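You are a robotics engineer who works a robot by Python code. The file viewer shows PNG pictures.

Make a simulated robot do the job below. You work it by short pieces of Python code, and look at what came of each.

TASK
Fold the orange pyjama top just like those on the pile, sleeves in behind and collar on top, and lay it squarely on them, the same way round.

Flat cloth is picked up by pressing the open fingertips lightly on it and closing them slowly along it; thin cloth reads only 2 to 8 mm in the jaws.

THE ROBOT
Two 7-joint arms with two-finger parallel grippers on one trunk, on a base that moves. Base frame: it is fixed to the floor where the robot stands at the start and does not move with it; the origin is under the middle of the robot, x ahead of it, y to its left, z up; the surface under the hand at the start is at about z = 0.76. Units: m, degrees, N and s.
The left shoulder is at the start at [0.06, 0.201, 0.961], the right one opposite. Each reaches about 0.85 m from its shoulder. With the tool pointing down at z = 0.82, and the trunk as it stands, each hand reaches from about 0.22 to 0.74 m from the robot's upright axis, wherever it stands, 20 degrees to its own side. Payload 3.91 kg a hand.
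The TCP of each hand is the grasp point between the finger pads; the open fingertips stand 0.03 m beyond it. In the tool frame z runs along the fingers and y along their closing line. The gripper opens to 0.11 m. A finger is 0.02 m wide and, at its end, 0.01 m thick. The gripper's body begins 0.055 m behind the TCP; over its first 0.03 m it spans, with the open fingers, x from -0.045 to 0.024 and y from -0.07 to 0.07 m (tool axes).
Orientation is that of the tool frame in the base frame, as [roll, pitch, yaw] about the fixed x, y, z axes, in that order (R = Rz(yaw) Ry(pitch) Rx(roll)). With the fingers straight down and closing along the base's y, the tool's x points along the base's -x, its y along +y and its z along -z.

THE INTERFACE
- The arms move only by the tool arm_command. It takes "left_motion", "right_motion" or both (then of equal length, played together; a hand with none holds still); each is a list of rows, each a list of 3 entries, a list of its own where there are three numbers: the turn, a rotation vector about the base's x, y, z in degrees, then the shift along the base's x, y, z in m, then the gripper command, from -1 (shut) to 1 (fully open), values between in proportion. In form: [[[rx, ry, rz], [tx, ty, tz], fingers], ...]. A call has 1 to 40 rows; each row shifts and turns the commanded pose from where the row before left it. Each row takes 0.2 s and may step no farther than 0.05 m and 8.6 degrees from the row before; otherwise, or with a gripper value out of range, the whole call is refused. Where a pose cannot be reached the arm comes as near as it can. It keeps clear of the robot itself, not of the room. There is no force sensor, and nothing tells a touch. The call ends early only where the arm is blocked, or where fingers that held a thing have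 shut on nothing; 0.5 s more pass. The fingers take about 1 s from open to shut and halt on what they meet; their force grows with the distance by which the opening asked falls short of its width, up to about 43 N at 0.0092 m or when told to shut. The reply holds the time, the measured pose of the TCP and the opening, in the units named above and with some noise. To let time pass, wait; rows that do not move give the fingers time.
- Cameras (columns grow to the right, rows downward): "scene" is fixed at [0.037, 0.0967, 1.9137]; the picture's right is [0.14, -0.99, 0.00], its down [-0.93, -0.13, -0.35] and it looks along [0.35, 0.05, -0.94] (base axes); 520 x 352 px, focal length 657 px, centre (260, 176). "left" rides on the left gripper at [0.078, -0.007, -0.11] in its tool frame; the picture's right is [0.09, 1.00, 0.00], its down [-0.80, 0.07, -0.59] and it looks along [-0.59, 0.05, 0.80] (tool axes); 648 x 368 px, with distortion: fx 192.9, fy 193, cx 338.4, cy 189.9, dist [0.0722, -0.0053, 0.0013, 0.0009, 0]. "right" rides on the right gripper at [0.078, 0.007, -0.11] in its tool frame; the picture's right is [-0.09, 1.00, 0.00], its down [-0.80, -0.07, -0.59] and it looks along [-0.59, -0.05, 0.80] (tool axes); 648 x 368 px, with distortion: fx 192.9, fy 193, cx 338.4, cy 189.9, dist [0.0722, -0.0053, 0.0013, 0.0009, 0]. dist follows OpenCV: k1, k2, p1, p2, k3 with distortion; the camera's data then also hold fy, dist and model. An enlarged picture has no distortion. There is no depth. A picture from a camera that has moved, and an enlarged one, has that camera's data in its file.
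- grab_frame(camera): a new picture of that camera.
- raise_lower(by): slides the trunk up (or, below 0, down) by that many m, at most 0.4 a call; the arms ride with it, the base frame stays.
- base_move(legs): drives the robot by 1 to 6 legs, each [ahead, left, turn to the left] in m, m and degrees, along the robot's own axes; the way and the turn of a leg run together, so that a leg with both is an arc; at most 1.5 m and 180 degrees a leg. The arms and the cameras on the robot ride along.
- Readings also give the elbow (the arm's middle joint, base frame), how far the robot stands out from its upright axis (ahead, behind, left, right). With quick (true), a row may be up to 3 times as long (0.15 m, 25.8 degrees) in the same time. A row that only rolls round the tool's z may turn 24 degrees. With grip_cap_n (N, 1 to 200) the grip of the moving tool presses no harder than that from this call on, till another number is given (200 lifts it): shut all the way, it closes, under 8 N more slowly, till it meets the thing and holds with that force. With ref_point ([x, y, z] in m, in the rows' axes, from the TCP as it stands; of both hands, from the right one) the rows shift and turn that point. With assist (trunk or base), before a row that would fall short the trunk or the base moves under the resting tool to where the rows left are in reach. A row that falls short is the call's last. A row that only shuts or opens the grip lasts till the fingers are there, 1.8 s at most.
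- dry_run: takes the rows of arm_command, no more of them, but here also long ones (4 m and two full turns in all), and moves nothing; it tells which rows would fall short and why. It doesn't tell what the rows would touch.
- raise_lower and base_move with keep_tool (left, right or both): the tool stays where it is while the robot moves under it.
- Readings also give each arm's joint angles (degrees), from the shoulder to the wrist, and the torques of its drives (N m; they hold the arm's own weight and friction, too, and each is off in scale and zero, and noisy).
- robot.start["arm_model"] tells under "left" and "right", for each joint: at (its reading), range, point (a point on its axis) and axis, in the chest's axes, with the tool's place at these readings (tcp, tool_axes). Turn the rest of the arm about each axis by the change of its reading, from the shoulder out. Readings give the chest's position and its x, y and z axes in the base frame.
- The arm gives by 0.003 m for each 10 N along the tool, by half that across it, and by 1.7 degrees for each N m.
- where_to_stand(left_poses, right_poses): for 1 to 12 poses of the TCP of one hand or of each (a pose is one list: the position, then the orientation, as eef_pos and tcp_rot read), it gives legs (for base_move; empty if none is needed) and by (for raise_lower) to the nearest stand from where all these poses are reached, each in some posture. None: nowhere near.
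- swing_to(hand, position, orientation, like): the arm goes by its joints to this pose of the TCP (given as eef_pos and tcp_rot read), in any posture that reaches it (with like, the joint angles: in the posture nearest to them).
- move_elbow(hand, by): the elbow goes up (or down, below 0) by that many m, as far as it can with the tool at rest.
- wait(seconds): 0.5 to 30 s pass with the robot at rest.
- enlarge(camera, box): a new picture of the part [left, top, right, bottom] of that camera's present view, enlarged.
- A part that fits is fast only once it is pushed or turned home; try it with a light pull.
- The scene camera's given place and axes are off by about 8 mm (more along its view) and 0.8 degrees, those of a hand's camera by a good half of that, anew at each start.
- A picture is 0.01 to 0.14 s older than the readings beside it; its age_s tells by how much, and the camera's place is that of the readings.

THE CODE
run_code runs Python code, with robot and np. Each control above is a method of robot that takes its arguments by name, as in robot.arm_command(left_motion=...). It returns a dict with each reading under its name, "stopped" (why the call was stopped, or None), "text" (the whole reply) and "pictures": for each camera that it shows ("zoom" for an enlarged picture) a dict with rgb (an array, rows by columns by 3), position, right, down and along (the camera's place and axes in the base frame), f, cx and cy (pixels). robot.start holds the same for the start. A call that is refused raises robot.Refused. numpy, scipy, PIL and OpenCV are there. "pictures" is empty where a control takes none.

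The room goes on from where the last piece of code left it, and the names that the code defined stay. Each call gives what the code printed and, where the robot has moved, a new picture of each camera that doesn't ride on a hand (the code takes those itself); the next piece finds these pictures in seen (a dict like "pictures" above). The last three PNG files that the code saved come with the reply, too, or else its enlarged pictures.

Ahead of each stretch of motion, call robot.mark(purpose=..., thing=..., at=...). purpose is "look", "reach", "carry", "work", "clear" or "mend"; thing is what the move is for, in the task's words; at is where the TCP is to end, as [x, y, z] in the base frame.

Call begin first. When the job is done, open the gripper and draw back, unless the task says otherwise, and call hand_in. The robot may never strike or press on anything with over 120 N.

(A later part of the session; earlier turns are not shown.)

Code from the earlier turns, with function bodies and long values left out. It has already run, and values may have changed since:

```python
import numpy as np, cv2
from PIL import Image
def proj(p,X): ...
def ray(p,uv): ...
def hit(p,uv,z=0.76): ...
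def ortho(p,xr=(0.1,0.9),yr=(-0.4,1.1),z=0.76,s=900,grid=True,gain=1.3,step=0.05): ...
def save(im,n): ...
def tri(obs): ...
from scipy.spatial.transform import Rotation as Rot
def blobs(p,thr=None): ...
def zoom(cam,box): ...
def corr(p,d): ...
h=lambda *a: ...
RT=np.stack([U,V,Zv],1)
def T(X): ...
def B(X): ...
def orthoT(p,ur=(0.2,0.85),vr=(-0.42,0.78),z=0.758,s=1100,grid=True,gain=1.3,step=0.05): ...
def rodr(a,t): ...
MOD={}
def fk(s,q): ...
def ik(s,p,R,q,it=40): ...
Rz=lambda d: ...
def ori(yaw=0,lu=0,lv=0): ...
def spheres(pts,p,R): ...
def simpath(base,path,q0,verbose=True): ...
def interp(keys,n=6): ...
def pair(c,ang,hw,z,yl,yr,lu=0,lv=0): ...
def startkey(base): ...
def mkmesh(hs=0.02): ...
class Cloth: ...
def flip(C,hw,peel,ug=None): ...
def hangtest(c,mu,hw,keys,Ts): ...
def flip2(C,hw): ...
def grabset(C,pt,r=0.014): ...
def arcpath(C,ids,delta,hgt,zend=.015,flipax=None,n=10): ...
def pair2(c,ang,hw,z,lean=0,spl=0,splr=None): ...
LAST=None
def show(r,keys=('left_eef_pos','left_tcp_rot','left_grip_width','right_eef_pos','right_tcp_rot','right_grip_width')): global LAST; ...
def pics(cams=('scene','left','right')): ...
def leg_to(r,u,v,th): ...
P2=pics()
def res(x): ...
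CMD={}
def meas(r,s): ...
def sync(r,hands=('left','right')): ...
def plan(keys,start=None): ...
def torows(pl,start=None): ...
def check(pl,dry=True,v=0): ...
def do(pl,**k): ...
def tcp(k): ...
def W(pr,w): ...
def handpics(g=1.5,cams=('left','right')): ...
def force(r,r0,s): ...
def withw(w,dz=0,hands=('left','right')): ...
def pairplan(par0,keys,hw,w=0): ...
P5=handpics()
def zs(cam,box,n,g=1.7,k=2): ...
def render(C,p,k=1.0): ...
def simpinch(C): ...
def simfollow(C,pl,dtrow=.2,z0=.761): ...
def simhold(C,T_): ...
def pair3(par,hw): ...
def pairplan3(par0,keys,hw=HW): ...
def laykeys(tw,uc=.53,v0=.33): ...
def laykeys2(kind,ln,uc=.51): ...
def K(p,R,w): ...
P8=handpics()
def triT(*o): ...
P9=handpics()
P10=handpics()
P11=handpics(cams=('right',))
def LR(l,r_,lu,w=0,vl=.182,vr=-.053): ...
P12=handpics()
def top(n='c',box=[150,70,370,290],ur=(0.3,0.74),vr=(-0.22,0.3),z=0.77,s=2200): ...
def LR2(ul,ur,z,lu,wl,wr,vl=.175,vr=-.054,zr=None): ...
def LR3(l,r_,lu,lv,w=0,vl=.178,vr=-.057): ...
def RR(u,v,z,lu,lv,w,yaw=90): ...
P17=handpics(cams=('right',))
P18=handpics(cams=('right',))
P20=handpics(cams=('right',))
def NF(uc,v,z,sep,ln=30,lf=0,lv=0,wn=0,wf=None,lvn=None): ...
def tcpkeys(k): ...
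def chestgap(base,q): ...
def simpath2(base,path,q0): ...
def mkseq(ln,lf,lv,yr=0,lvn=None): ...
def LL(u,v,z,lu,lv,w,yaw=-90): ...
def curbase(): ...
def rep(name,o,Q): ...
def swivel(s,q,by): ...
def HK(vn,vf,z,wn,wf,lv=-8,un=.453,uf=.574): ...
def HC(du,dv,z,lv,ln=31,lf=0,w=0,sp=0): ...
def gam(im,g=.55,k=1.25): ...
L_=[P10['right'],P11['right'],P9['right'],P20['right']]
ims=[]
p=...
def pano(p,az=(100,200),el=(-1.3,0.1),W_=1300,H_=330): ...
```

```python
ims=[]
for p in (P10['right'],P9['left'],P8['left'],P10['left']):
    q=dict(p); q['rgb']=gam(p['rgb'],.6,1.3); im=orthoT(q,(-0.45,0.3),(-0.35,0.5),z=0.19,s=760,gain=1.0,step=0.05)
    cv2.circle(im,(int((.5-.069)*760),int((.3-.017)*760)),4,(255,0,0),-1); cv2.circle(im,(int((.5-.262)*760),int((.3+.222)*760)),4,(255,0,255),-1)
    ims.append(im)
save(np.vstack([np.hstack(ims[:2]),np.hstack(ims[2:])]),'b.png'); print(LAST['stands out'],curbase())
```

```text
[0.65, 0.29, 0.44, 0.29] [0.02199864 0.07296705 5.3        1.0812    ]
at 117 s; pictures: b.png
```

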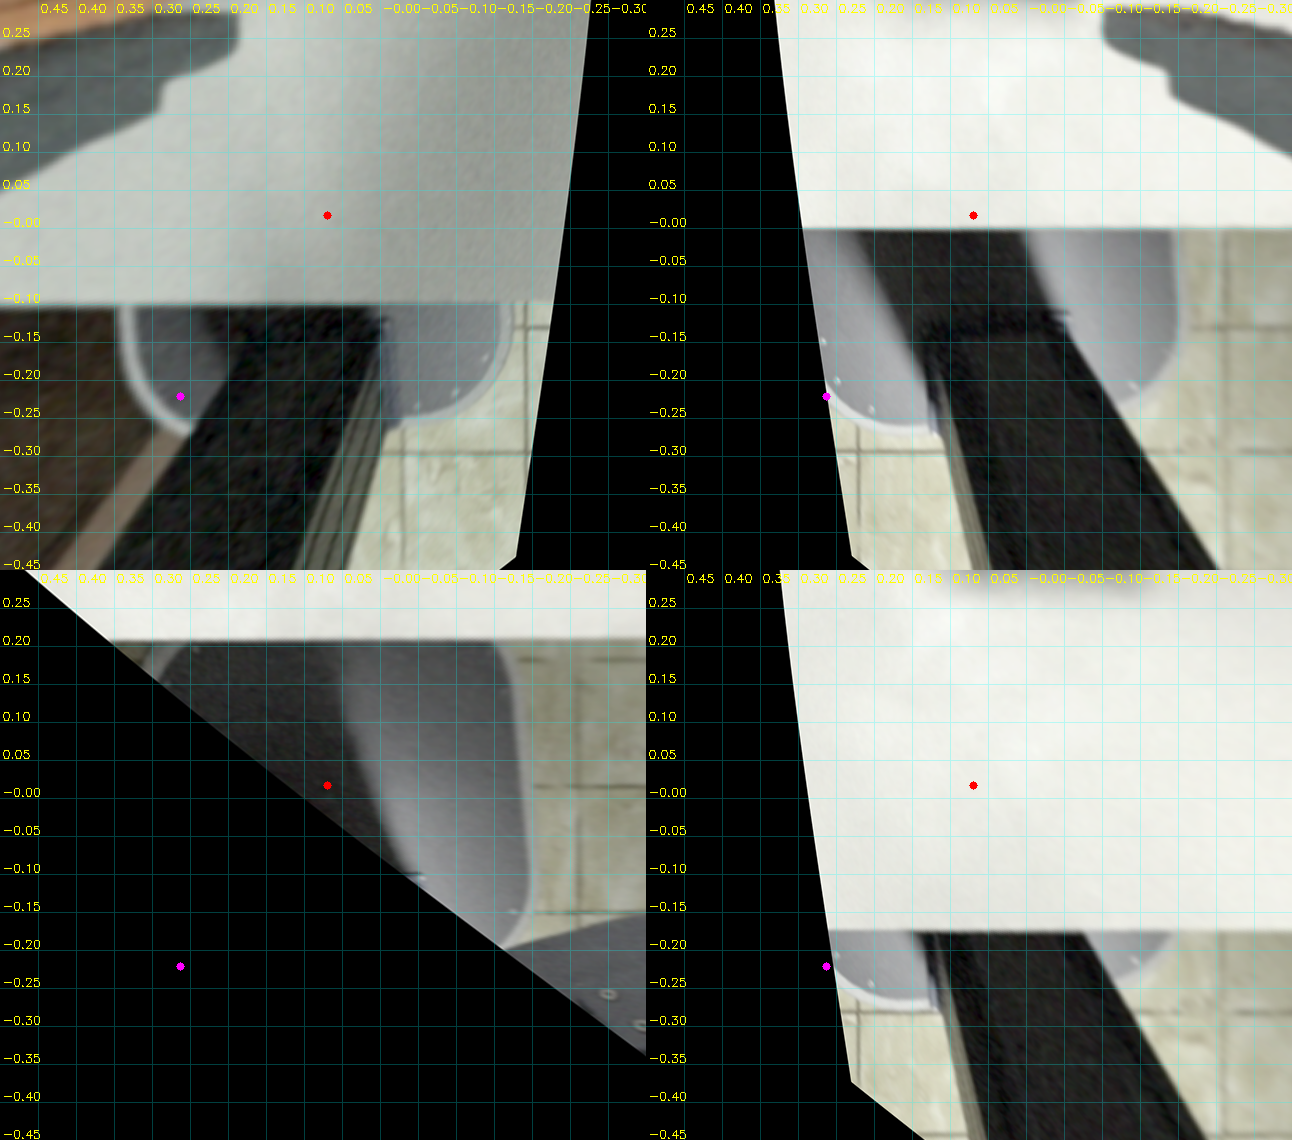

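```python
def chestgap(base,q):
    g=9; cs=np.array([[.058,y*a,z] for y in (-1,1) for a,z in ((.146,-.15),(.175,-.075),(.2,0))])
    for s in q:
        p,R,pts,J=fk(s,q[s]); sp=spheres(pts,p,R)[6:]
        g=min(g,(np.linalg.norm(sp[:,None,:3]-cs[None],axis=2)-sp[:,None,3]-.068).min())
        d=np.maximum(np.abs(sp[:,:3]-[0,0,-.225])-[.11,.16,.03],0); d=np.hypot(np.maximum(np.hypot(d[:,0],d[:,1])-.05,0),d[:,2]); g=min(g,(d-sp[:,3]).min())
    return g
foot=np.array([[sx*.11+.105*np.cos(a)+.005,sy*.11+.105*np.sin(a),0] for sx in(-1,1) for sy in(-1,1) for a in np.linspace(0,2*np.pi,24)]+[[-.29,y,0] for y in np.linspace(-.11,.11,7)])
def dresser(b):
    X=foot@Rz(b[2]).T+[b[0],b[1],0]; return np.hypot(np.maximum(X[:,0]+.222,0),np.maximum(.262-X[:,1],0)).min()
def legpath(b0,b1,n=8):
    ph=b1[2]-b0[2]; out=[]
    for t in np.linspace(0,1,n+1)[1:]:
        d=Rz(ph*(t-1)/2)@np.r_[np.array(b1[:2])-b0[:2],0]*np.sin(np.radians(ph*t/2))/np.sin(np.radians(ph/2)); out.append(np.array([b0[0]+d[0],b0[1]+d[1],b0[2]+ph*t,b0[3]]))
    return out
b0=curbase(); qn={s:np.radians(LAST[s+'_joint angles']) for s in MOD}; print('now',dresser(b0))
H1=dict(CMD); H2=HC(.089,.407,.805,10,31,0); H3=HC(.089,.33,.89,10,31,0); S0=NF(.608,.255,.762,.12,30,0,0); S1=NF(.608,.42,.95,.12,30,0,0); S2=NF(.605,.59,.825,.12,30,0,0)
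for b1 in ([.10,.24,32,1.08],[.10,.21,40,1.08],[.10,.25,38,1.08],[.12,.2,35,1.08],[.12,.17,42,1.08],[.09,.22,45,1.08]):
    q=qn; O=[]; lp=legpath(b0,b1); print(b1,'dresser',np.round([dresser(b) for b in lp],3))
    for b in lp:
        o,Q=simpath2(b,[tcpkeys(H1)],q); q=Q[-1]; O.append(o[0])
    q=dict(rep('  base',np.array(O),Q)); q['left'],dz=swivel('left',q['left'],.09)
    o,Q=simpath2(b1,interp([tcpkeys(k) for k in (H1,H2,H3,S0,S1,S2)],4),q); rep('  rest %.2f'%dz,o,Q); print('    ',o[3::4,1].round(3),o[3::4,5].round(3),o[3::4,6].round(3))
```

```text
now 0.05210238774144673
[0.1, 0.24, 32, 1.08] dresser [0.053 0.055 0.057 0.06  0.063 0.065 0.068 0.07 ]
  base err 0.000 gap 0.034 [16. 18.] walls 0.130 0.152 chest 0.042 [ -23.   84.   40.  107. -118.   75.  104.] [  9.  44.  -5. 110. -16.  15.  34.]
  rest 0.09 err 0.000 gap 0.035 [16. 18.] walls 0.062 0.041 chest 0.084 [ -6.  53.   3. 101. -78.   8.  46.] [-18.  88.  -8.  22. -11.  77.  52.]
     [0.04  0.04  0.038 0.038 0.038] [0.068 0.147 0.221 0.121 0.041] [0.211 0.203 0.084 0.21  0.215]
[0.1, 0.21, 40, 1.08] dresser [0.055 0.058 0.061 0.064 0.067 0.068 0.069 0.07 ]
  base err 0.000 gap 0.034 [16. 18.] walls 0.130 0.156 chest 0.045 [ -24.   84.   40.  106. -120.   71.   98.] [ 13.  41.  -6. 113. -15.  13.  36.]
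  rest 0.09 err 0.000 gap 0.035 [16. 18.] walls 0.062 0.037 chest 0.080 [ -2.  59.  15.  91. -64.  17.  23.] [-13.  83. -10.  27. -10.  75.  54.]
     [0.04  0.04  0.038 0.038 0.038] [0.077 0.154 0.261 0.139 0.037] [0.22  0.214 0.08  0.216 0.22 ]
[0.1, 0.25, 38, 1.08] dresser [0.053 0.055 0.057 0.058 0.061 0.063 0.065 0.067]
  base err 0.000 gap 0.034 [16. 18.] walls 0.130 0.150 chest 0.024 [ -29.   87.   42.  103. -117.   74.  100.] [ 18.  39.  -4. 115. -16.  13.  31.]
  rest 0.09 err 0.000 gap 0.035 [16. 18.] walls 0.062 0.026 chest 0.063 [ -8.  58.   9.  96. -75.  13.  41.] [-14.  77. -10.  41. -11.  67.  54.]
     [0.04  0.04  0.038 0.038 0.038] [0.074 0.134 0.218 0.114 0.026] [0.215 0.211 0.063 0.214 0.219]
[0.12, 0.2, 35, 1.08] dresser [0.057 0.062 0.067 0.072 0.077 0.082 0.087 0.092]
  base err 0.000 gap 0.034 [16. 18.] walls 0.130 0.156 chest 0.043 [ -19.   82.   39.  113. -121.   74.  104.] [  3.  44.  -7. 112. -16.  12.  40.]
  rest 0.09 err 0.000 gap 0.024 [8. 2.] walls 0.062 0.047 chest 0.053 [  1.  53.   9.  99. -66.  10.  26.] [-18.  93.  -9.  12. -10.  82.  55.]
     [0.04  0.04  0.024 0.038 0.038] [0.077 0.154 0.264 0.153 0.047] [0.212 0.201 0.053 0.206 0.217]
[0.12, 0.17, 42, 1.08] dresser [0.06  0.068 0.074 0.079 0.085 0.091 0.098 0.103]
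  base err 0.000 gap 0.034 [16. 18.] walls 0.130 0.161 chest 0.053 [ -20.   82.   39.  112. -123.   69.   98.] [  6.  42.  -9. 114. -15.  11.  42.]
  rest 0.09 err 0.000 gap 0.035 [16. 18.] walls 0.062 0.049 chest 0.086 [  5.  60.  20.  89. -61.  20.  13.] [-13.  90. -11.  14.  -9.  81.  56.]
     [0.04  0.04  0.038 0.038 0.038] [0.077 0.154 0.298 0.154 0.049] [0.22  0.213 0.086 0.214 0.22 ]
[0.09, 0.22, 45, 1.08] dresser [0.055 0.057 0.06  0.06  0.059 0.06  0.06  0.06 ]
  base err 0.000 gap 0.034 [16. 18.] walls 0.130 0.157 chest 0.035 [ -29.   87.   41.  100. -118.   69.   93.] [ 23.  37.  -4. 115. -15.  12.  31.]
  rest 0.09 err 0.000 gap 0.035 [16. 18.] walls 0.062 0.029 chest 0.070 [ -6.  65.  20.  85. -65.  22.  22.] [ -8.  75. -11.  39. -10.  68.  54.]
     [0.04  0.04  0.039 0.038 0.038] [0.077 0.139 0.259 0.128 0.029] [0.22 0.22 0.07 0.22 0.22]
at 117 s; pictures: none, as the robot has not moved
```

```python
lg=leg_to(LAST,0.10,0.22,40); print(lg)
r=robot.base_move(legs=[lg],keep_tool='both'); show(r); print(r['text'][:300]); print(curbase(),r['stands out'])
for s in MOD:
    m=meas(r,s); print(s,m[0].round(4),((m[0]-CMD[s][0])*1000).round(1),Rot.from_matrix(m[1]@CMD[s][1].T).as_rotvec(degrees=True).round(1))
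P25=handpics()
```

```text
[0.136661546577571, 0.10921197771426314, 34.699999999999996]
t 118.6 stopped stopped in leg 1: the robot was blocked (the scanner: something stands in the base's way); the commanded pose is now the measured one
left T [0.4719 0.2944 0.823 ] [164.6, 31.7, -168.5] w 0.0038 q [20.6, 57.8, 28.9, 122.0, -129.5, 58.9, 103.5] tq [-4.95, -20.1, 2.61, -1.96, -0.66, 0.42, -0.03] elb [0.31 0.46 1.22]
right T [0.6079 0.2876 0.8246] [165.7, 3.3, -164.7] w 0.0055 q [-26.1, 86.9, 3.9, 38.0, -14.1, 54.2, 39.1] tq [-6.07, -20.84, 1.52, -6.05, 0.22, -0.26, 0.08] elb [0.39 0.04 1.15]
time: 118.6
left_eef_pos: [0.3739, 0.4118, 0.823]
left_tcp_rot: [164.6, 31.7, -168.5]
left_grip_width: 0.0038
left_joint angles: [20.6, 57.8, 28.9, 122.0, -129.5, 58.9, 103.5]
left_joint torques: [-4.95, -20.1, 2.61, -1.96, -0.66, 0.42, -0.03]
left_elbow: [0.175, 0.526, 1.216]
right_eef_pos: [0.5066
[0.0220404  0.07274738 5.3        1.0812    ] [0.65, 0.29, 0.44, 0.29]
left [0.4877 0.3012 0.7984] [-1.3 -0.8  0.4] [-0.2 -0.   0. ]
right [0.6096 0.295  0.7956] [-0.4 -2.   0.6] [ 0.3 -0.3 -0.1]
at 119 s; pictures: scene, left.png, right.png
```

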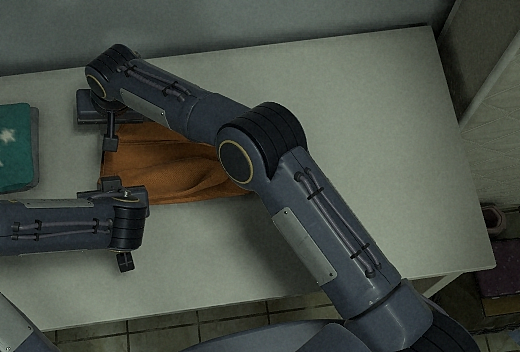

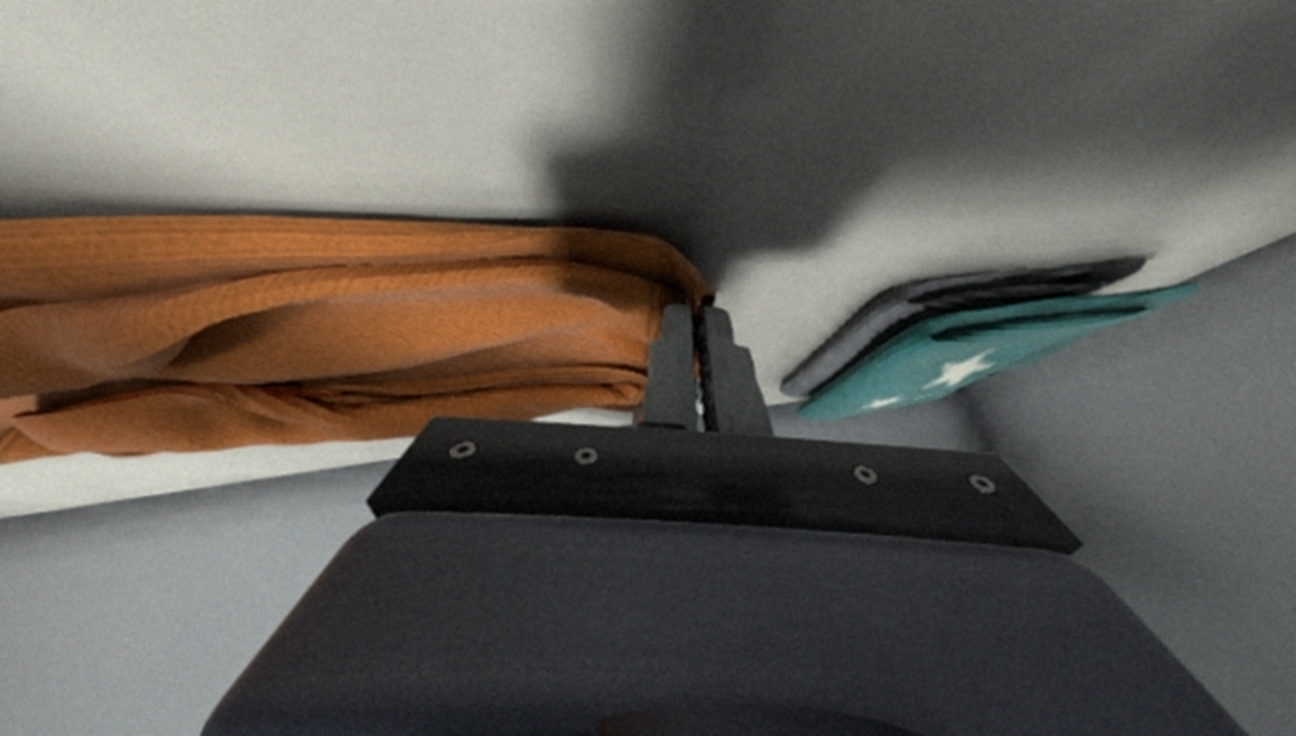

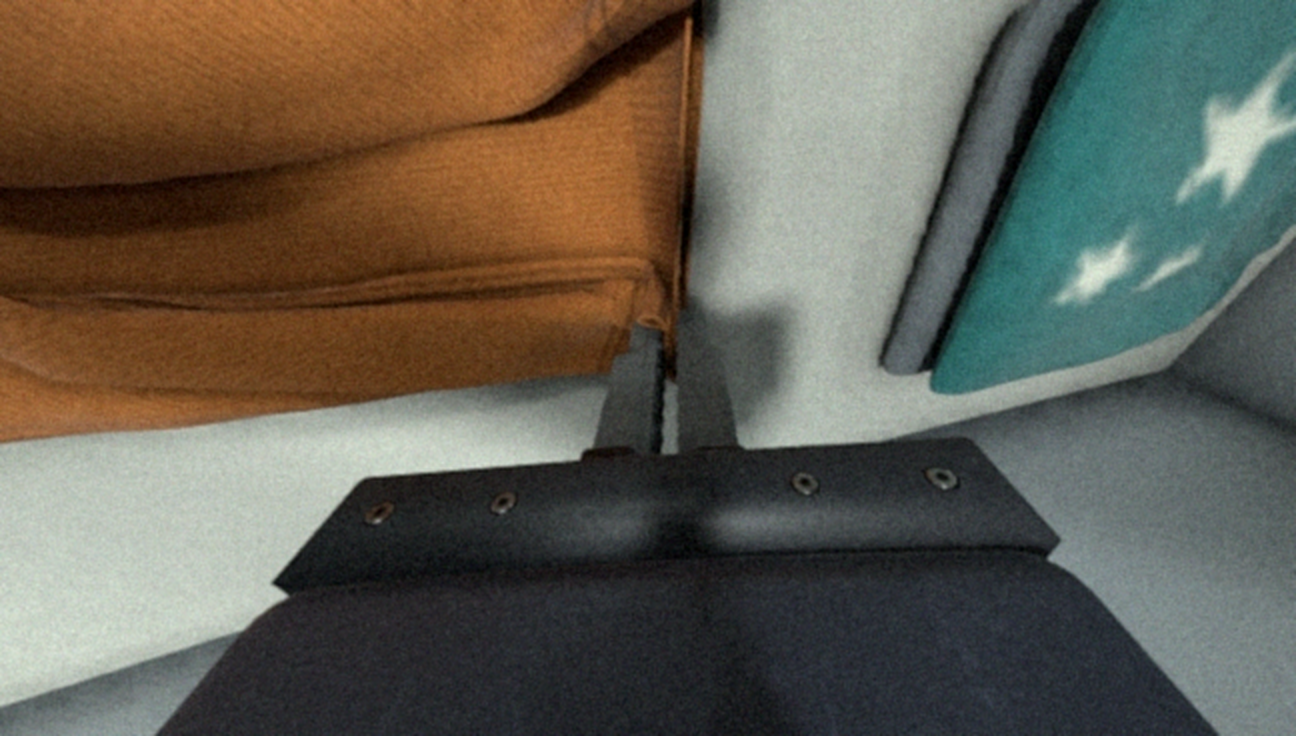

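```python
sync(LAST)
Pn=handpics()
Image.fromarray(Pn['scene']['rgb']).resize((1040,704),Image.LANCZOS).save('scene.png')
def pose_of(k):
    p=B(k[0]-.03*k[1][:,2]); R=RT@k[1]
    return [*map(float,p),*map(float,Rot.from_matrix(R).as_euler('xyz',degrees=True))]
ks=[HC(.036,.122,.795,14,32,3),HC(.089,.26,.832,14,31,0),HC(.089,.407,.803,10,31,0)]
r=robot.where_to_stand(left_poses=[pose_of(k['left']) for k in ks],right_poses=[pose_of(k['right']) for k in ks])
print(r['text'])
print(curbase(), foot.min(0), foot.max(0), len(foot))
```

```text
legs: None
by: None
[0.0220404  0.07274738 5.3        1.0812    ] [-0.29       -0.21475522  0.        ] [0.22       0.21475522 0.        ] 103
at 119 s; pictures: scene, left.png, right.png, scene.png
```

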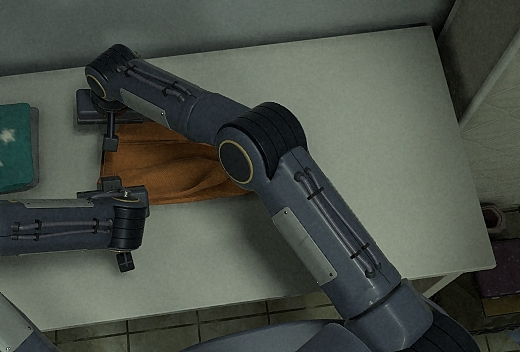

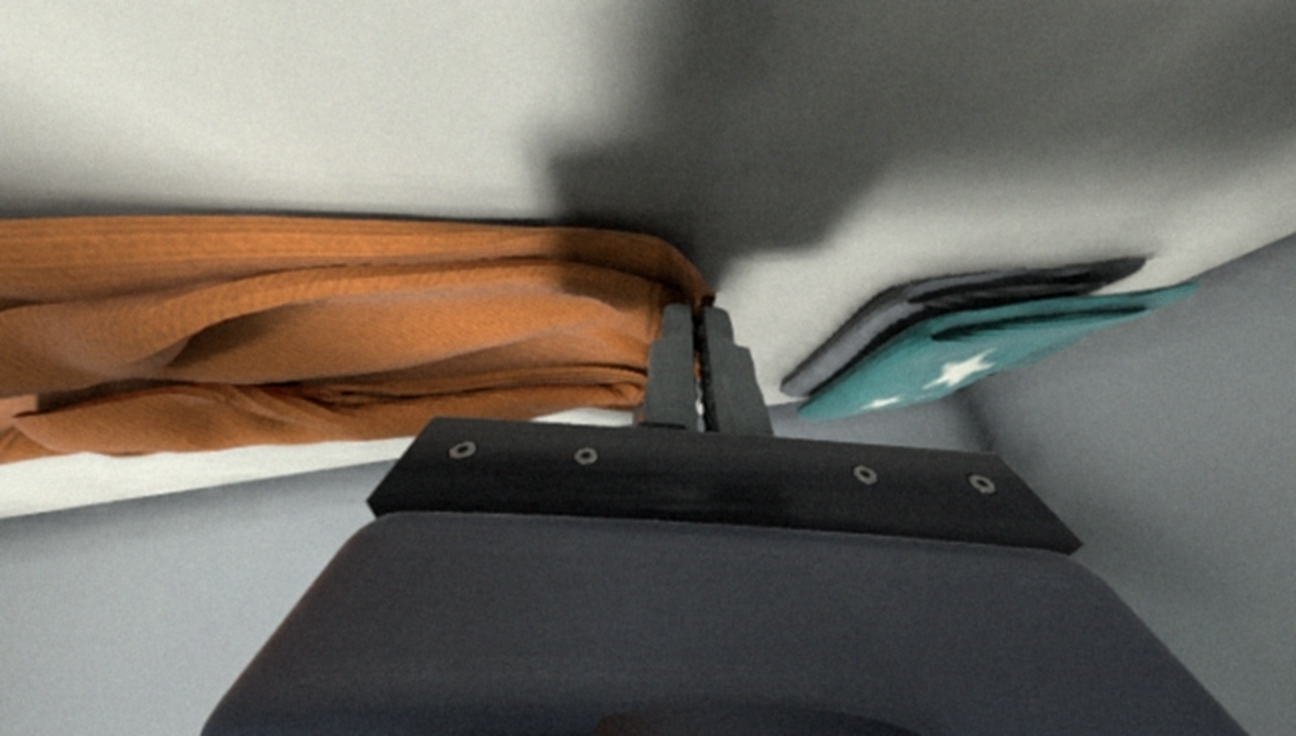

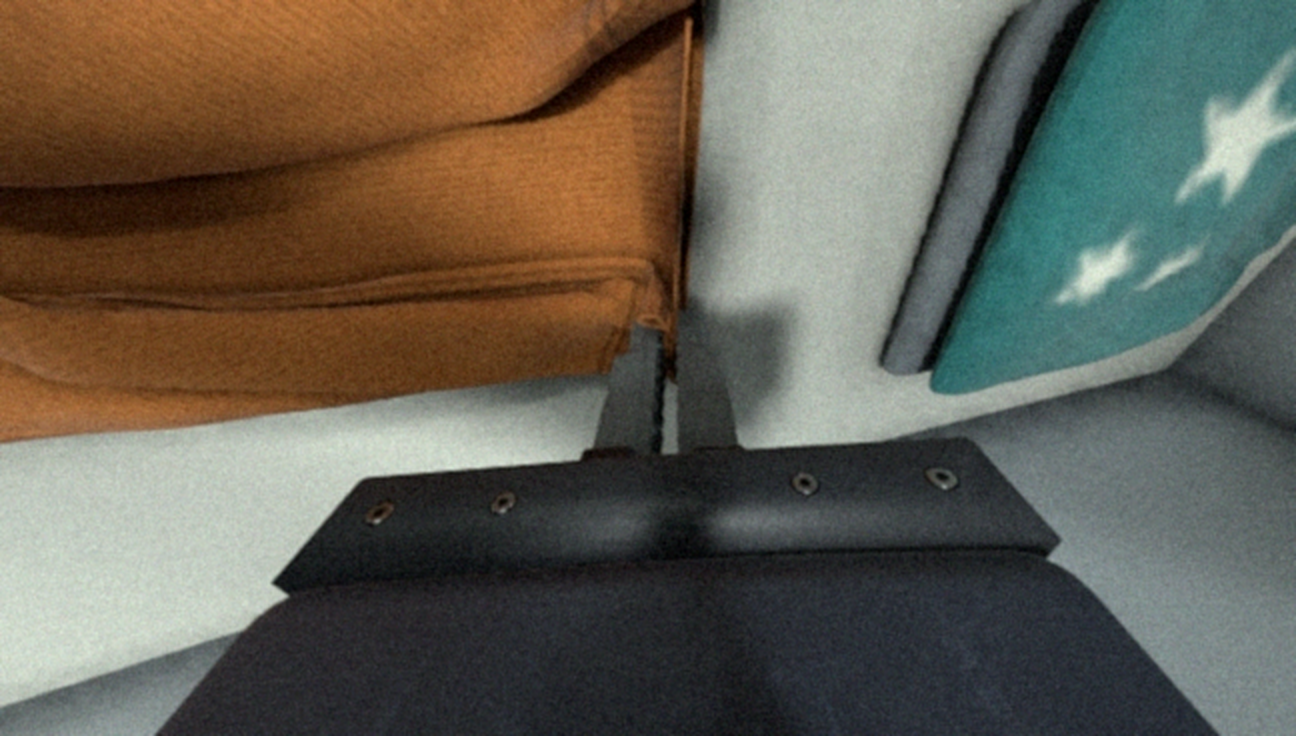

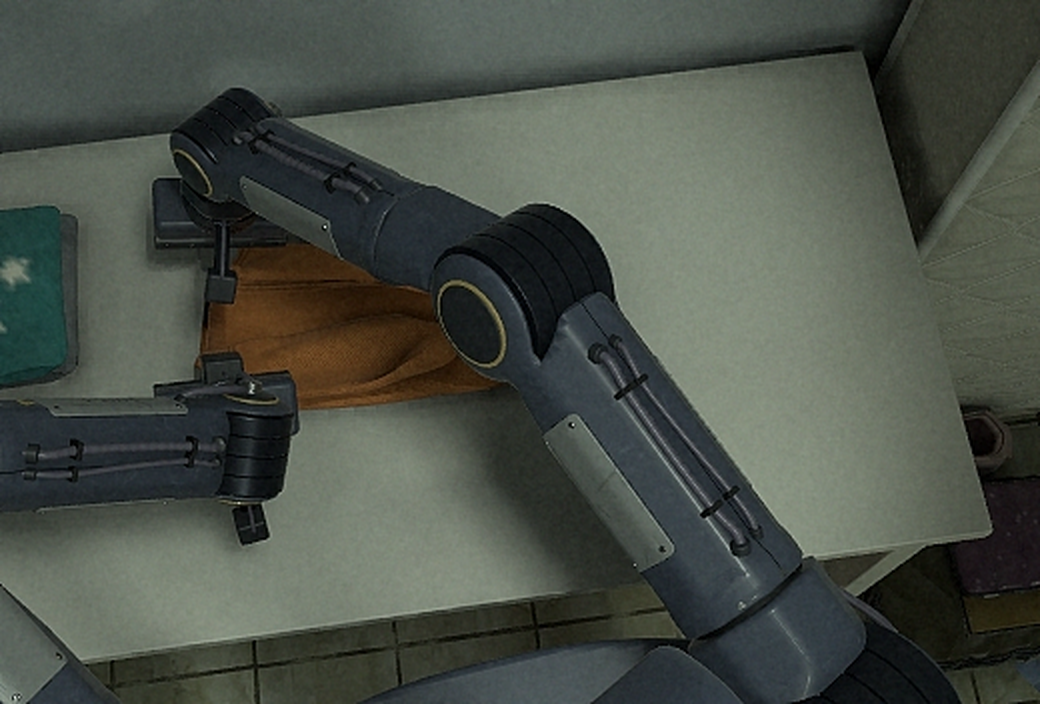

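```python
import os,glob
print(sorted(glob.glob('*.png'),key=os.path.getmtime))
def ispic(x): return isinstance(x,dict) and 'rgb' in x
G=dict(globals())
for k,x in G.items():
    if ispic(x): print(k,'pic',x['rgb'].shape,T(x['position']).round(2),(RT.T@np.array(x['along'])).round(2))
    elif isinstance(x,dict):
        y=x.get('pictures',x)
        if isinstance(y,dict):
            for c,p in y.items():
                if ispic(p) and c!='scene': print(k,c,p['rgb'].shape,T(p['position']).round(2),(RT.T@np.array(p['along'])).round(2))
print(robot.start['text'][:2500] if 'text' in robot.start else list(robot.start))
```

```text
['scene0.png', 'left0.png', 'right0.png', 'o_scene.png', 'o_left.png', 'o_right.png', 'z1.png', 'z2.png', 'z3.png', 'a.png', 'c.png', 'b.png', 'left.png', 'right.png', 'scene.png']
P left (368, 648, 3) [0.47 0.24 1.12] [ 0.58 -0.11 -0.81]
P right (368, 648, 3) [ 0.35 -0.12  1.2 ] [ 0.55 -0.21 -0.8 ]
p pic (368, 648, 3) [0.38 0.26 0.9 ] [ 0.09 -0.6  -0.8 ]
Z1 pic (372, 648, 3) [0.47 0.24 1.12] [ 0.58 -0.11 -0.81]
Z2 pic (352, 520, 3) [0.06 0.08 1.91] [ 0.35 -0.05 -0.94]
Z3 pic (352, 520, 3) [0.06 0.08 1.91] [ 0.35 -0.05 -0.94]
S pic (352, 520, 3) [0.06 0.08 1.91] [ 0.35 -0.05 -0.94]
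ZL pic (372, 648, 3) [0.47 0.24 1.12] [ 0.58 -0.11 -0.81]
ZR pic (372, 648, 3) [ 0.35 -0.12  1.2 ] [ 0.55 -0.21 -0.8 ]
ZS pic (352, 520, 3) [0.06 0.08 1.91] [ 0.35 -0.05 -0.94]
za pic (352, 520, 3) [0.06 0.08 1.91] [ 0.35 -0.05 -0.94]
zb pic (372, 648, 3) [0.47 0.24 1.12] [ 0.58 -0.11 -0.81]
zc pic (372, 648, 3) [ 0.35 -0.12  1.2 ] [ 0.55 -0.21 -0.8 ]
P1 left (368, 648, 3) [0.47 0.23 1.24] [ 0.58 -0.11 -0.81]
P1 right (368, 648, 3) [ 0.35 -0.12  1.32] [ 0.55 -0.21 -0.81]
P2 left (368, 648, 3) [0.37 0.46 1.24] [ 0.58  0.11 -0.81]
P2 right (368, 648, 3) [0.39 0.08 1.32] [ 0.59 -0.   -0.81]
ZP pic (372, 648, 3) [0.37 0.46 1.24] [ 0.58  0.11 -0.81]
ZQ pic (372, 648, 3) [0.39 0.08 1.32] [ 0.59  0.   -0.81]
ZS2 pic (372, 648, 3) [0.39 0.08 1.32] [ 0.59  0.   -0.81]
R2 pic (368, 648, 3) [0.39 0.08 1.32] [ 0.59  0.   -0.81]
L2 pic (368, 648, 3) [0.37 0.46 1.24] [ 0.58  0.11 -0.81]
P3 left (368, 648, 3) [0.65 0.22 0.92] [ 0.05 -0.64 -0.77]
P3 right (368, 648, 3) [0.67 0.02 0.92] [-0.05 -0.55 -0.83]
P4 left (368, 648, 3) [0.65 0.22 0.9 ] [ 0.05 -0.64 -0.77]
P4 right (368, 648, 3) [0.67 0.02 0.9 ] [-0.05 -0.55 -0.83]
P5 left (368, 648, 3) [0.57 0.22 1.27] [ 0.36 -0.65 -0.67]
P5 right (368, 648, 3) [0.58 0.02 1.28] [ 0.31 -0.53 -0.79]
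Za pic (352, 520, 3) [0.06 0.08 1.91] [ 0.35 -0.05 -0.94]
Zb pic (352, 520, 3) [0.06 0.08 1.91] [ 0.35 -0.05 -0.94]
Zc pic (352, 520, 3) [0.06 0.08 1.91] [ 0.35 -0.05 -0.94]
P6 left (368, 648, 3) [0.3  0.25 1.22] [ 0.87  0.35 -0.34]
P6 right (368, 648, 3) [0.52 0.24 1.26] [ 0.66  0.44 -0.61]
P7 left (368, 648, 3) [ 0.3  -0.17  0.86] [ 0.85  0.31 -0.42]
P7 right (368, 648, 3) [ 0.53 -0.17  0.9 ] [ 0.59  0.36 -0.72]
P8 left (368, 648, 3) [0.3  0.32 1.04] [ 0.46 -0.39 -0.8 ]
P8 right (368, 648, 3) [ 0.46 -0.21  1.02] [ 0.59  0.09 -0.8 ]
Zs pic (352, 520, 3) [0.06 0.08 1.91] [ 0.35 -0.05 -0.94]
Zd pic (372, 648, 3) [ 0.46 -0.21  1.02] [ 0.59  0.09 -0.8 ]
Ze pic (372, 648, 3) [0.3  0.32 1.04] [ 0.46 -0.39 -0.8 ]
P9 left (368, 648, 3) [0.36 0.26 0.94] [ 0.09 -0.6  -0.8 ]
P9 right (368, 648, 3) [ 0.45 -0.14  0.94] [ 0.04  0.59 -0.81]
Zf pic (372, 648, 3) [0.31 0.2  0.9 ] [ 0.92 -0.04 -0.4 ]
Zg pic (372, 648, 3) [0.5  0.22 0.95] [ 0.59 -0.16 -0.79]
P10 left (368, 648, 3) [0.38 0.26 0.9 ] [ 0.09 -0.6  -0.8 ]
P10 right (368, 648, 3) [ 0.4  -0.2   0.97] [ 0.05  0.59 -0.8 ]
P11 left (368, 648, 3) [0.38 0.26 0.9 ] [ 0.09 -0.6  -0.8 ]
P11 right (368, 648, 3) [ 0.38 -0.13  0.9 ] [ 0.09  0.59 -0.8 ]
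P12 left (368, 648, 3) [0.54 0.26 0.9 ] [-0.5  -0.59 -0.63]
P12 right (368, 648, 3) [ 0.55 -0.13  0.89] [-0.5   0.59 -0.63]
P13 left (368, 648, 3) [0.64 0.25 0.95] [ 0.01 -0.6  -0.8 ]
P13 right (368, 648, 3) [ 0.64 -0.13  0.94] [ 0.    0.59 -0.81]
P14 left (368, 648, 3) [0.62 0.25 0.91] [ 0.01 -0.6  -0.8 ]
P14 right (368, 648, 3) [ 0.62 -0.13  0.9 ] [ 0.01  0.59 -0.81]
P15 left (368, 648, 3) [0.47 0.25 0.89] [ 0.51 -0.6  -0.62]
P15 right (368, 648, 3) [ 0.48 -0.16  0.88] [ 0.47  0.74 -0.49]
P16 left (368, 648, 3) [0.48 0.26 0.88] [ 0.53 -0.6  -0.6 ]
P16 right (368, 648, 3) [ 0.5  -0.16  0.86] [ 0.49  0.74 -0.47]
P17 left (368, 648, 3) [0.48 0.26 0.88] [ 0.53 -0.6  -0.6 ]
P17 right (368, 648, 3) [ 0.61 -0.1   0.93] [ 0.01  0.77 -0.64]
P18 left (368, 648, 3) [0.48 0.26 0.88] [ 0.53 -0.6  -0.6 ]
P18 right (368, 648, 3) [ 0.63 -0.11  0.92] [ 0.01  0.66 -0.75]
P19 left (368, 648, 3) [0.48 0.26 0.88] [ 0.53 -0.6  -0.6 ]
P19 right (368, 648, 3) [ 0.47 -0.13  0.86] [ 0.5   0.76 -0.42]
P20 left (368, 648, 3) [0.48 0.26 0.88] [ 0.53 -0.6  -0.6 ]
P20 right (368, 648, 3) [ 0.6  -0.18  0.94] [ 0.    0.66 -0.75]
Zh pic (372, 648, 3) [ 0.6  -0.18  0.94] [ 0.    0.66 -0.75]
P21 left (368, 648, 3) [0.48 0.26 0.88] [ 0.53 -0.6  -0.6 ]
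P21 right (368, 648, 3) [ 0.52 -0.2   0.96] [ 0.24  0.69 -0.69]
P22 left (368, 648, 3) [0.31 0.2  0.9 ] [ 0.92 -0.04 -0.4 ]
P22 right (368, 648, 3) [0.5  0.22 0.95] [ 0.59 -0.16 -0.79]
P23 left (368, 648, 3) [0.31 0.19 0.85] [ 0.92 -0.04 -0.4 ]
P23 right (368, 648, 3) [0.5 0.2 0.9] [ 0.6  -0.16 -0.79]
P24 left (368, 648, 3) [0.35 0.26 0.87] [ 0.92  0.19 -0.34]
P24 right (368, 648, 3) [0.53 0.27 0.93] [ 0.64  0.15 -0.76]
P25 left (368, 648, 3) [0.35 0.26 0.87] [ 0.92  0.19 -0.34]
P25 right (368, 648, 3) [0.53 0.27 0.93] [ 0.64  0.14 -0.76]
Pn left (368, 648, 3) [0.35 0.26 0.87] [ 0.92  0.19 -0.34]
Pn right (368, 648, 3) [0.53 0.27 0.93] [ 0.64  0.14 -0.76]
time: 0.0
left_eef_pos: [0.4648, 0.3619, 1.0089]
left_tcp_rot: [180.0, -0.1, 180.0]
left_grip_width: 0.11
left_joint angles: [5.7, 16.8, -4.2, 78.9, -18.8, 81.4, -7.3]
left_joint torques: [-3.98, -16.46, 1.38, -6.83, -0.04, -0.02, -0.03]
left_elbow: [0.157, 0.321, 1.262]
right_eef_pos: [0.4443, -0.0326, 1.0911]
right_tcp_rot: [180.0, -0.1, 180.0]
right_grip_width: 0.11
right_joint angles: [-43.3, 28.7, -12.6, 69.0, -11.0, 93.5, 32.0]
right_joint torques: [-3.21, -10.21, 0.91, -6.2, 0.04, 0.08, 0.08]
right_elbow: [0.178, -0.198, 1.278]
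trunk travel left (down, up): [-0.405, 0.185]
robot x, y, heading: [0.0013, -0.002, 0.1]
stands out: [0.51, 0.29, 0.43, 0.3]
chest position: [0.0017, 0.0007, 0.9611]
chest axes: [[1.0, 0.0, -0.0018], [0.0, 1.0, -0.0008], [0.0018, 0.0008, 1.0]]
at 119 s; pictures: none, as the robot has not moved
```

```python
def sv(p,name,g=2.0,s=2):
    im=Image.fromarray((255*np.clip(p['rgb']/255*g,0,1)**0.75).astype(np.uint8)); im.resize((int(im.width*s),int(im.height*s)),Image.LANCZOS).save(name)
sv(P12['right'],'a.png',1.8); sv(P5['left'],'b.png',1.5); sv(P8['left'],'c.png',1.5)
```

```text
at 119 s; pictures: a.png, b.png, c.png
```

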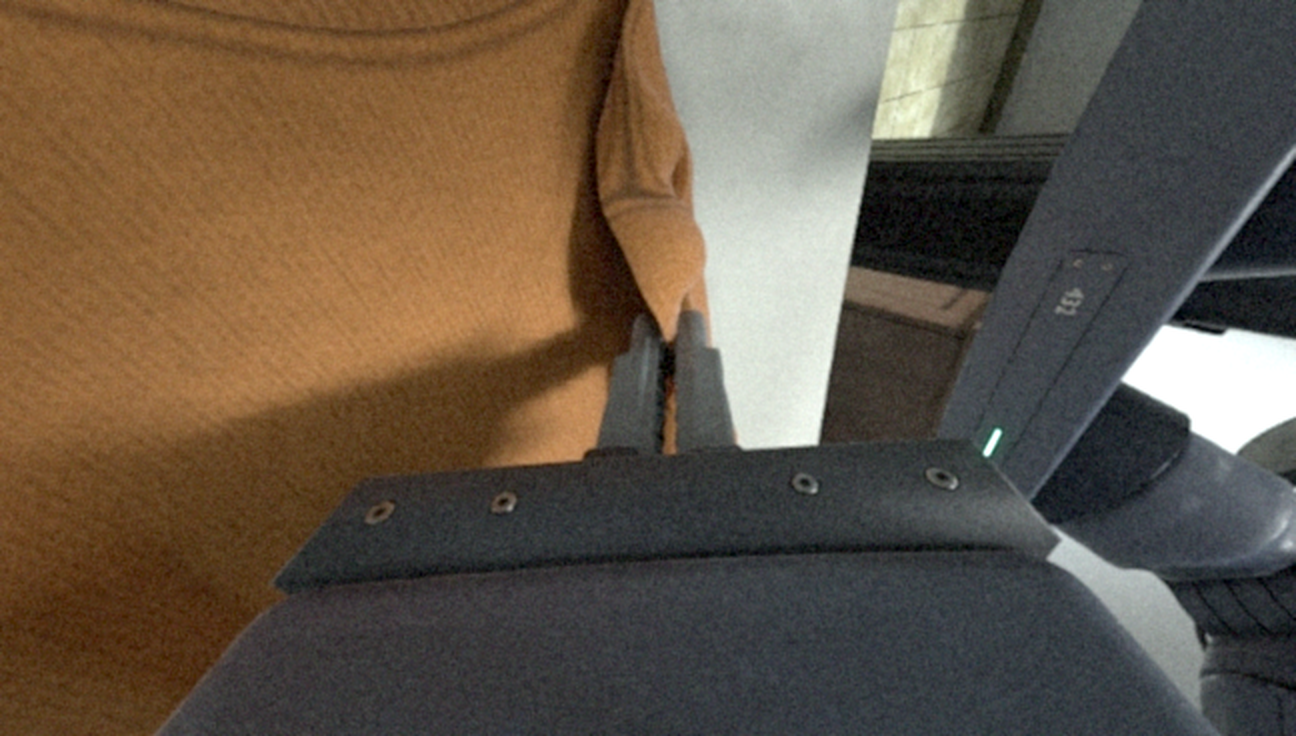

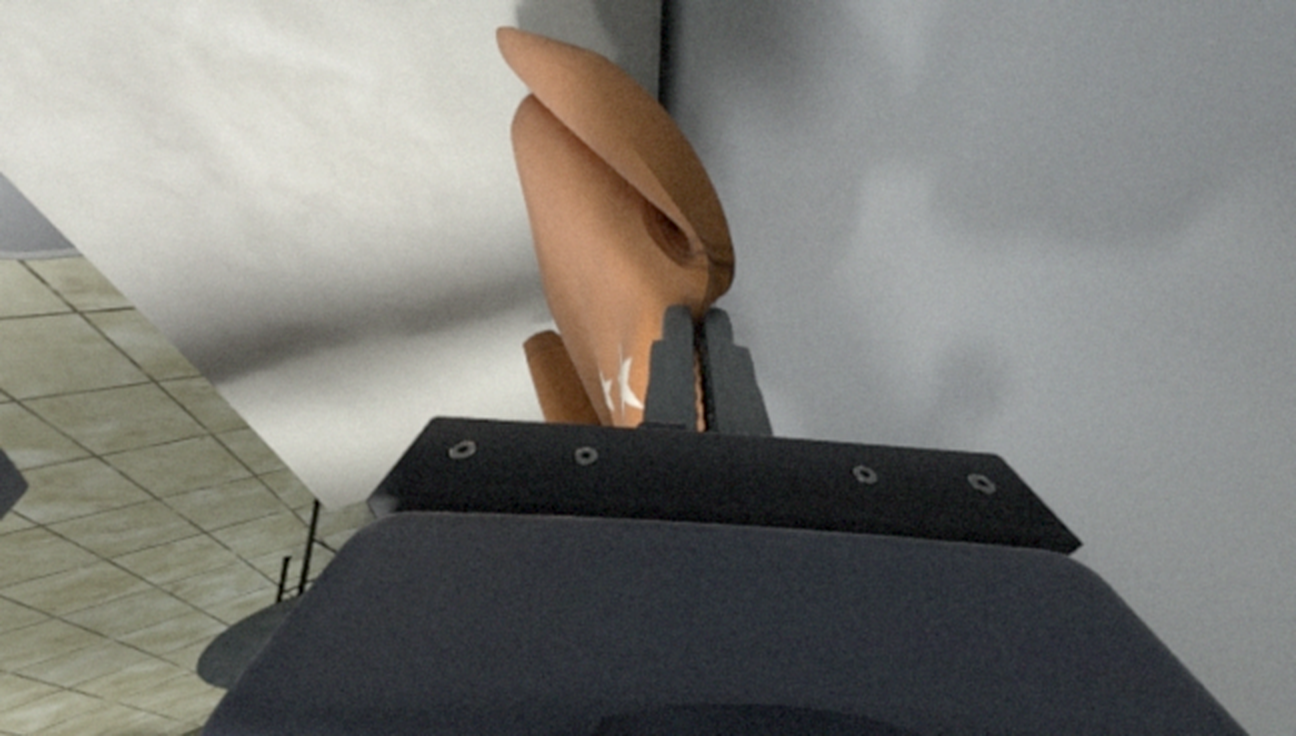

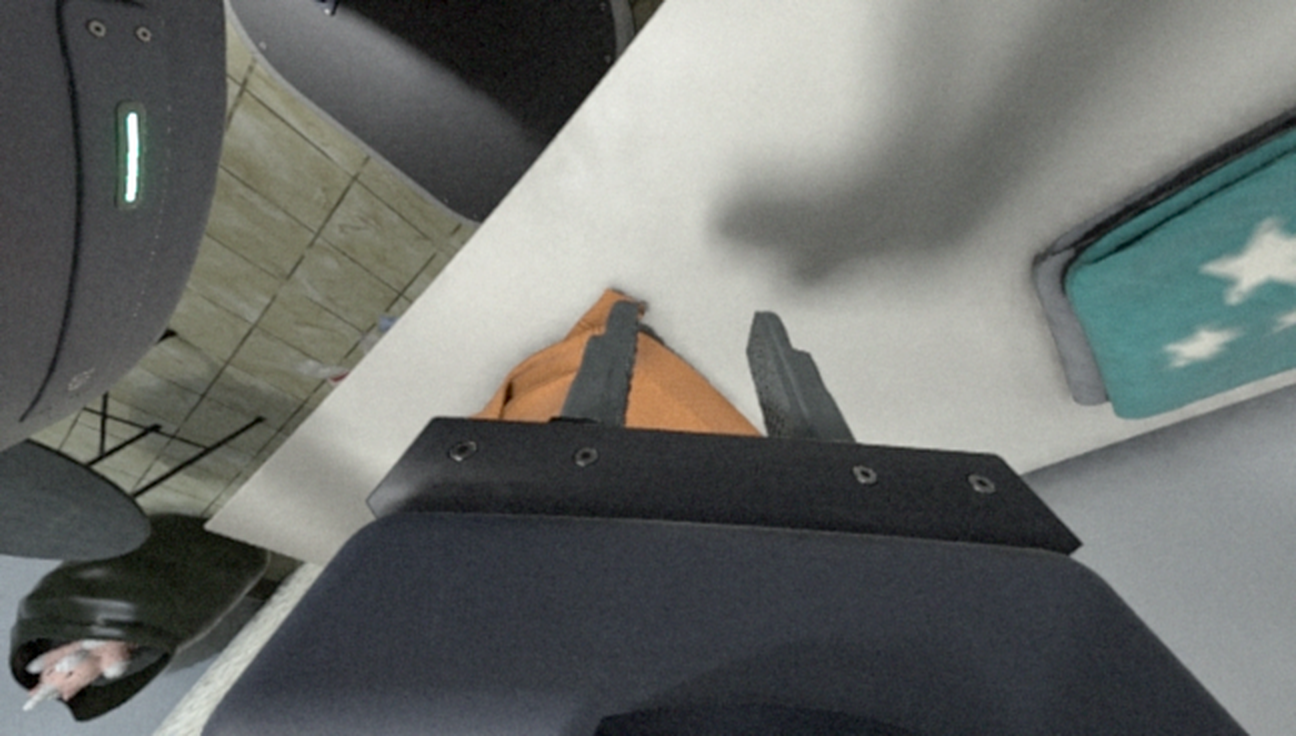

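```python
sv(P10['right'],'a.png',2.2); sv(P11['right'],'b.png',2.2); sv(P2['left'],'c.png',1.7)
```

```text
at 119 s; pictures: a.png, b.png, c.png
```

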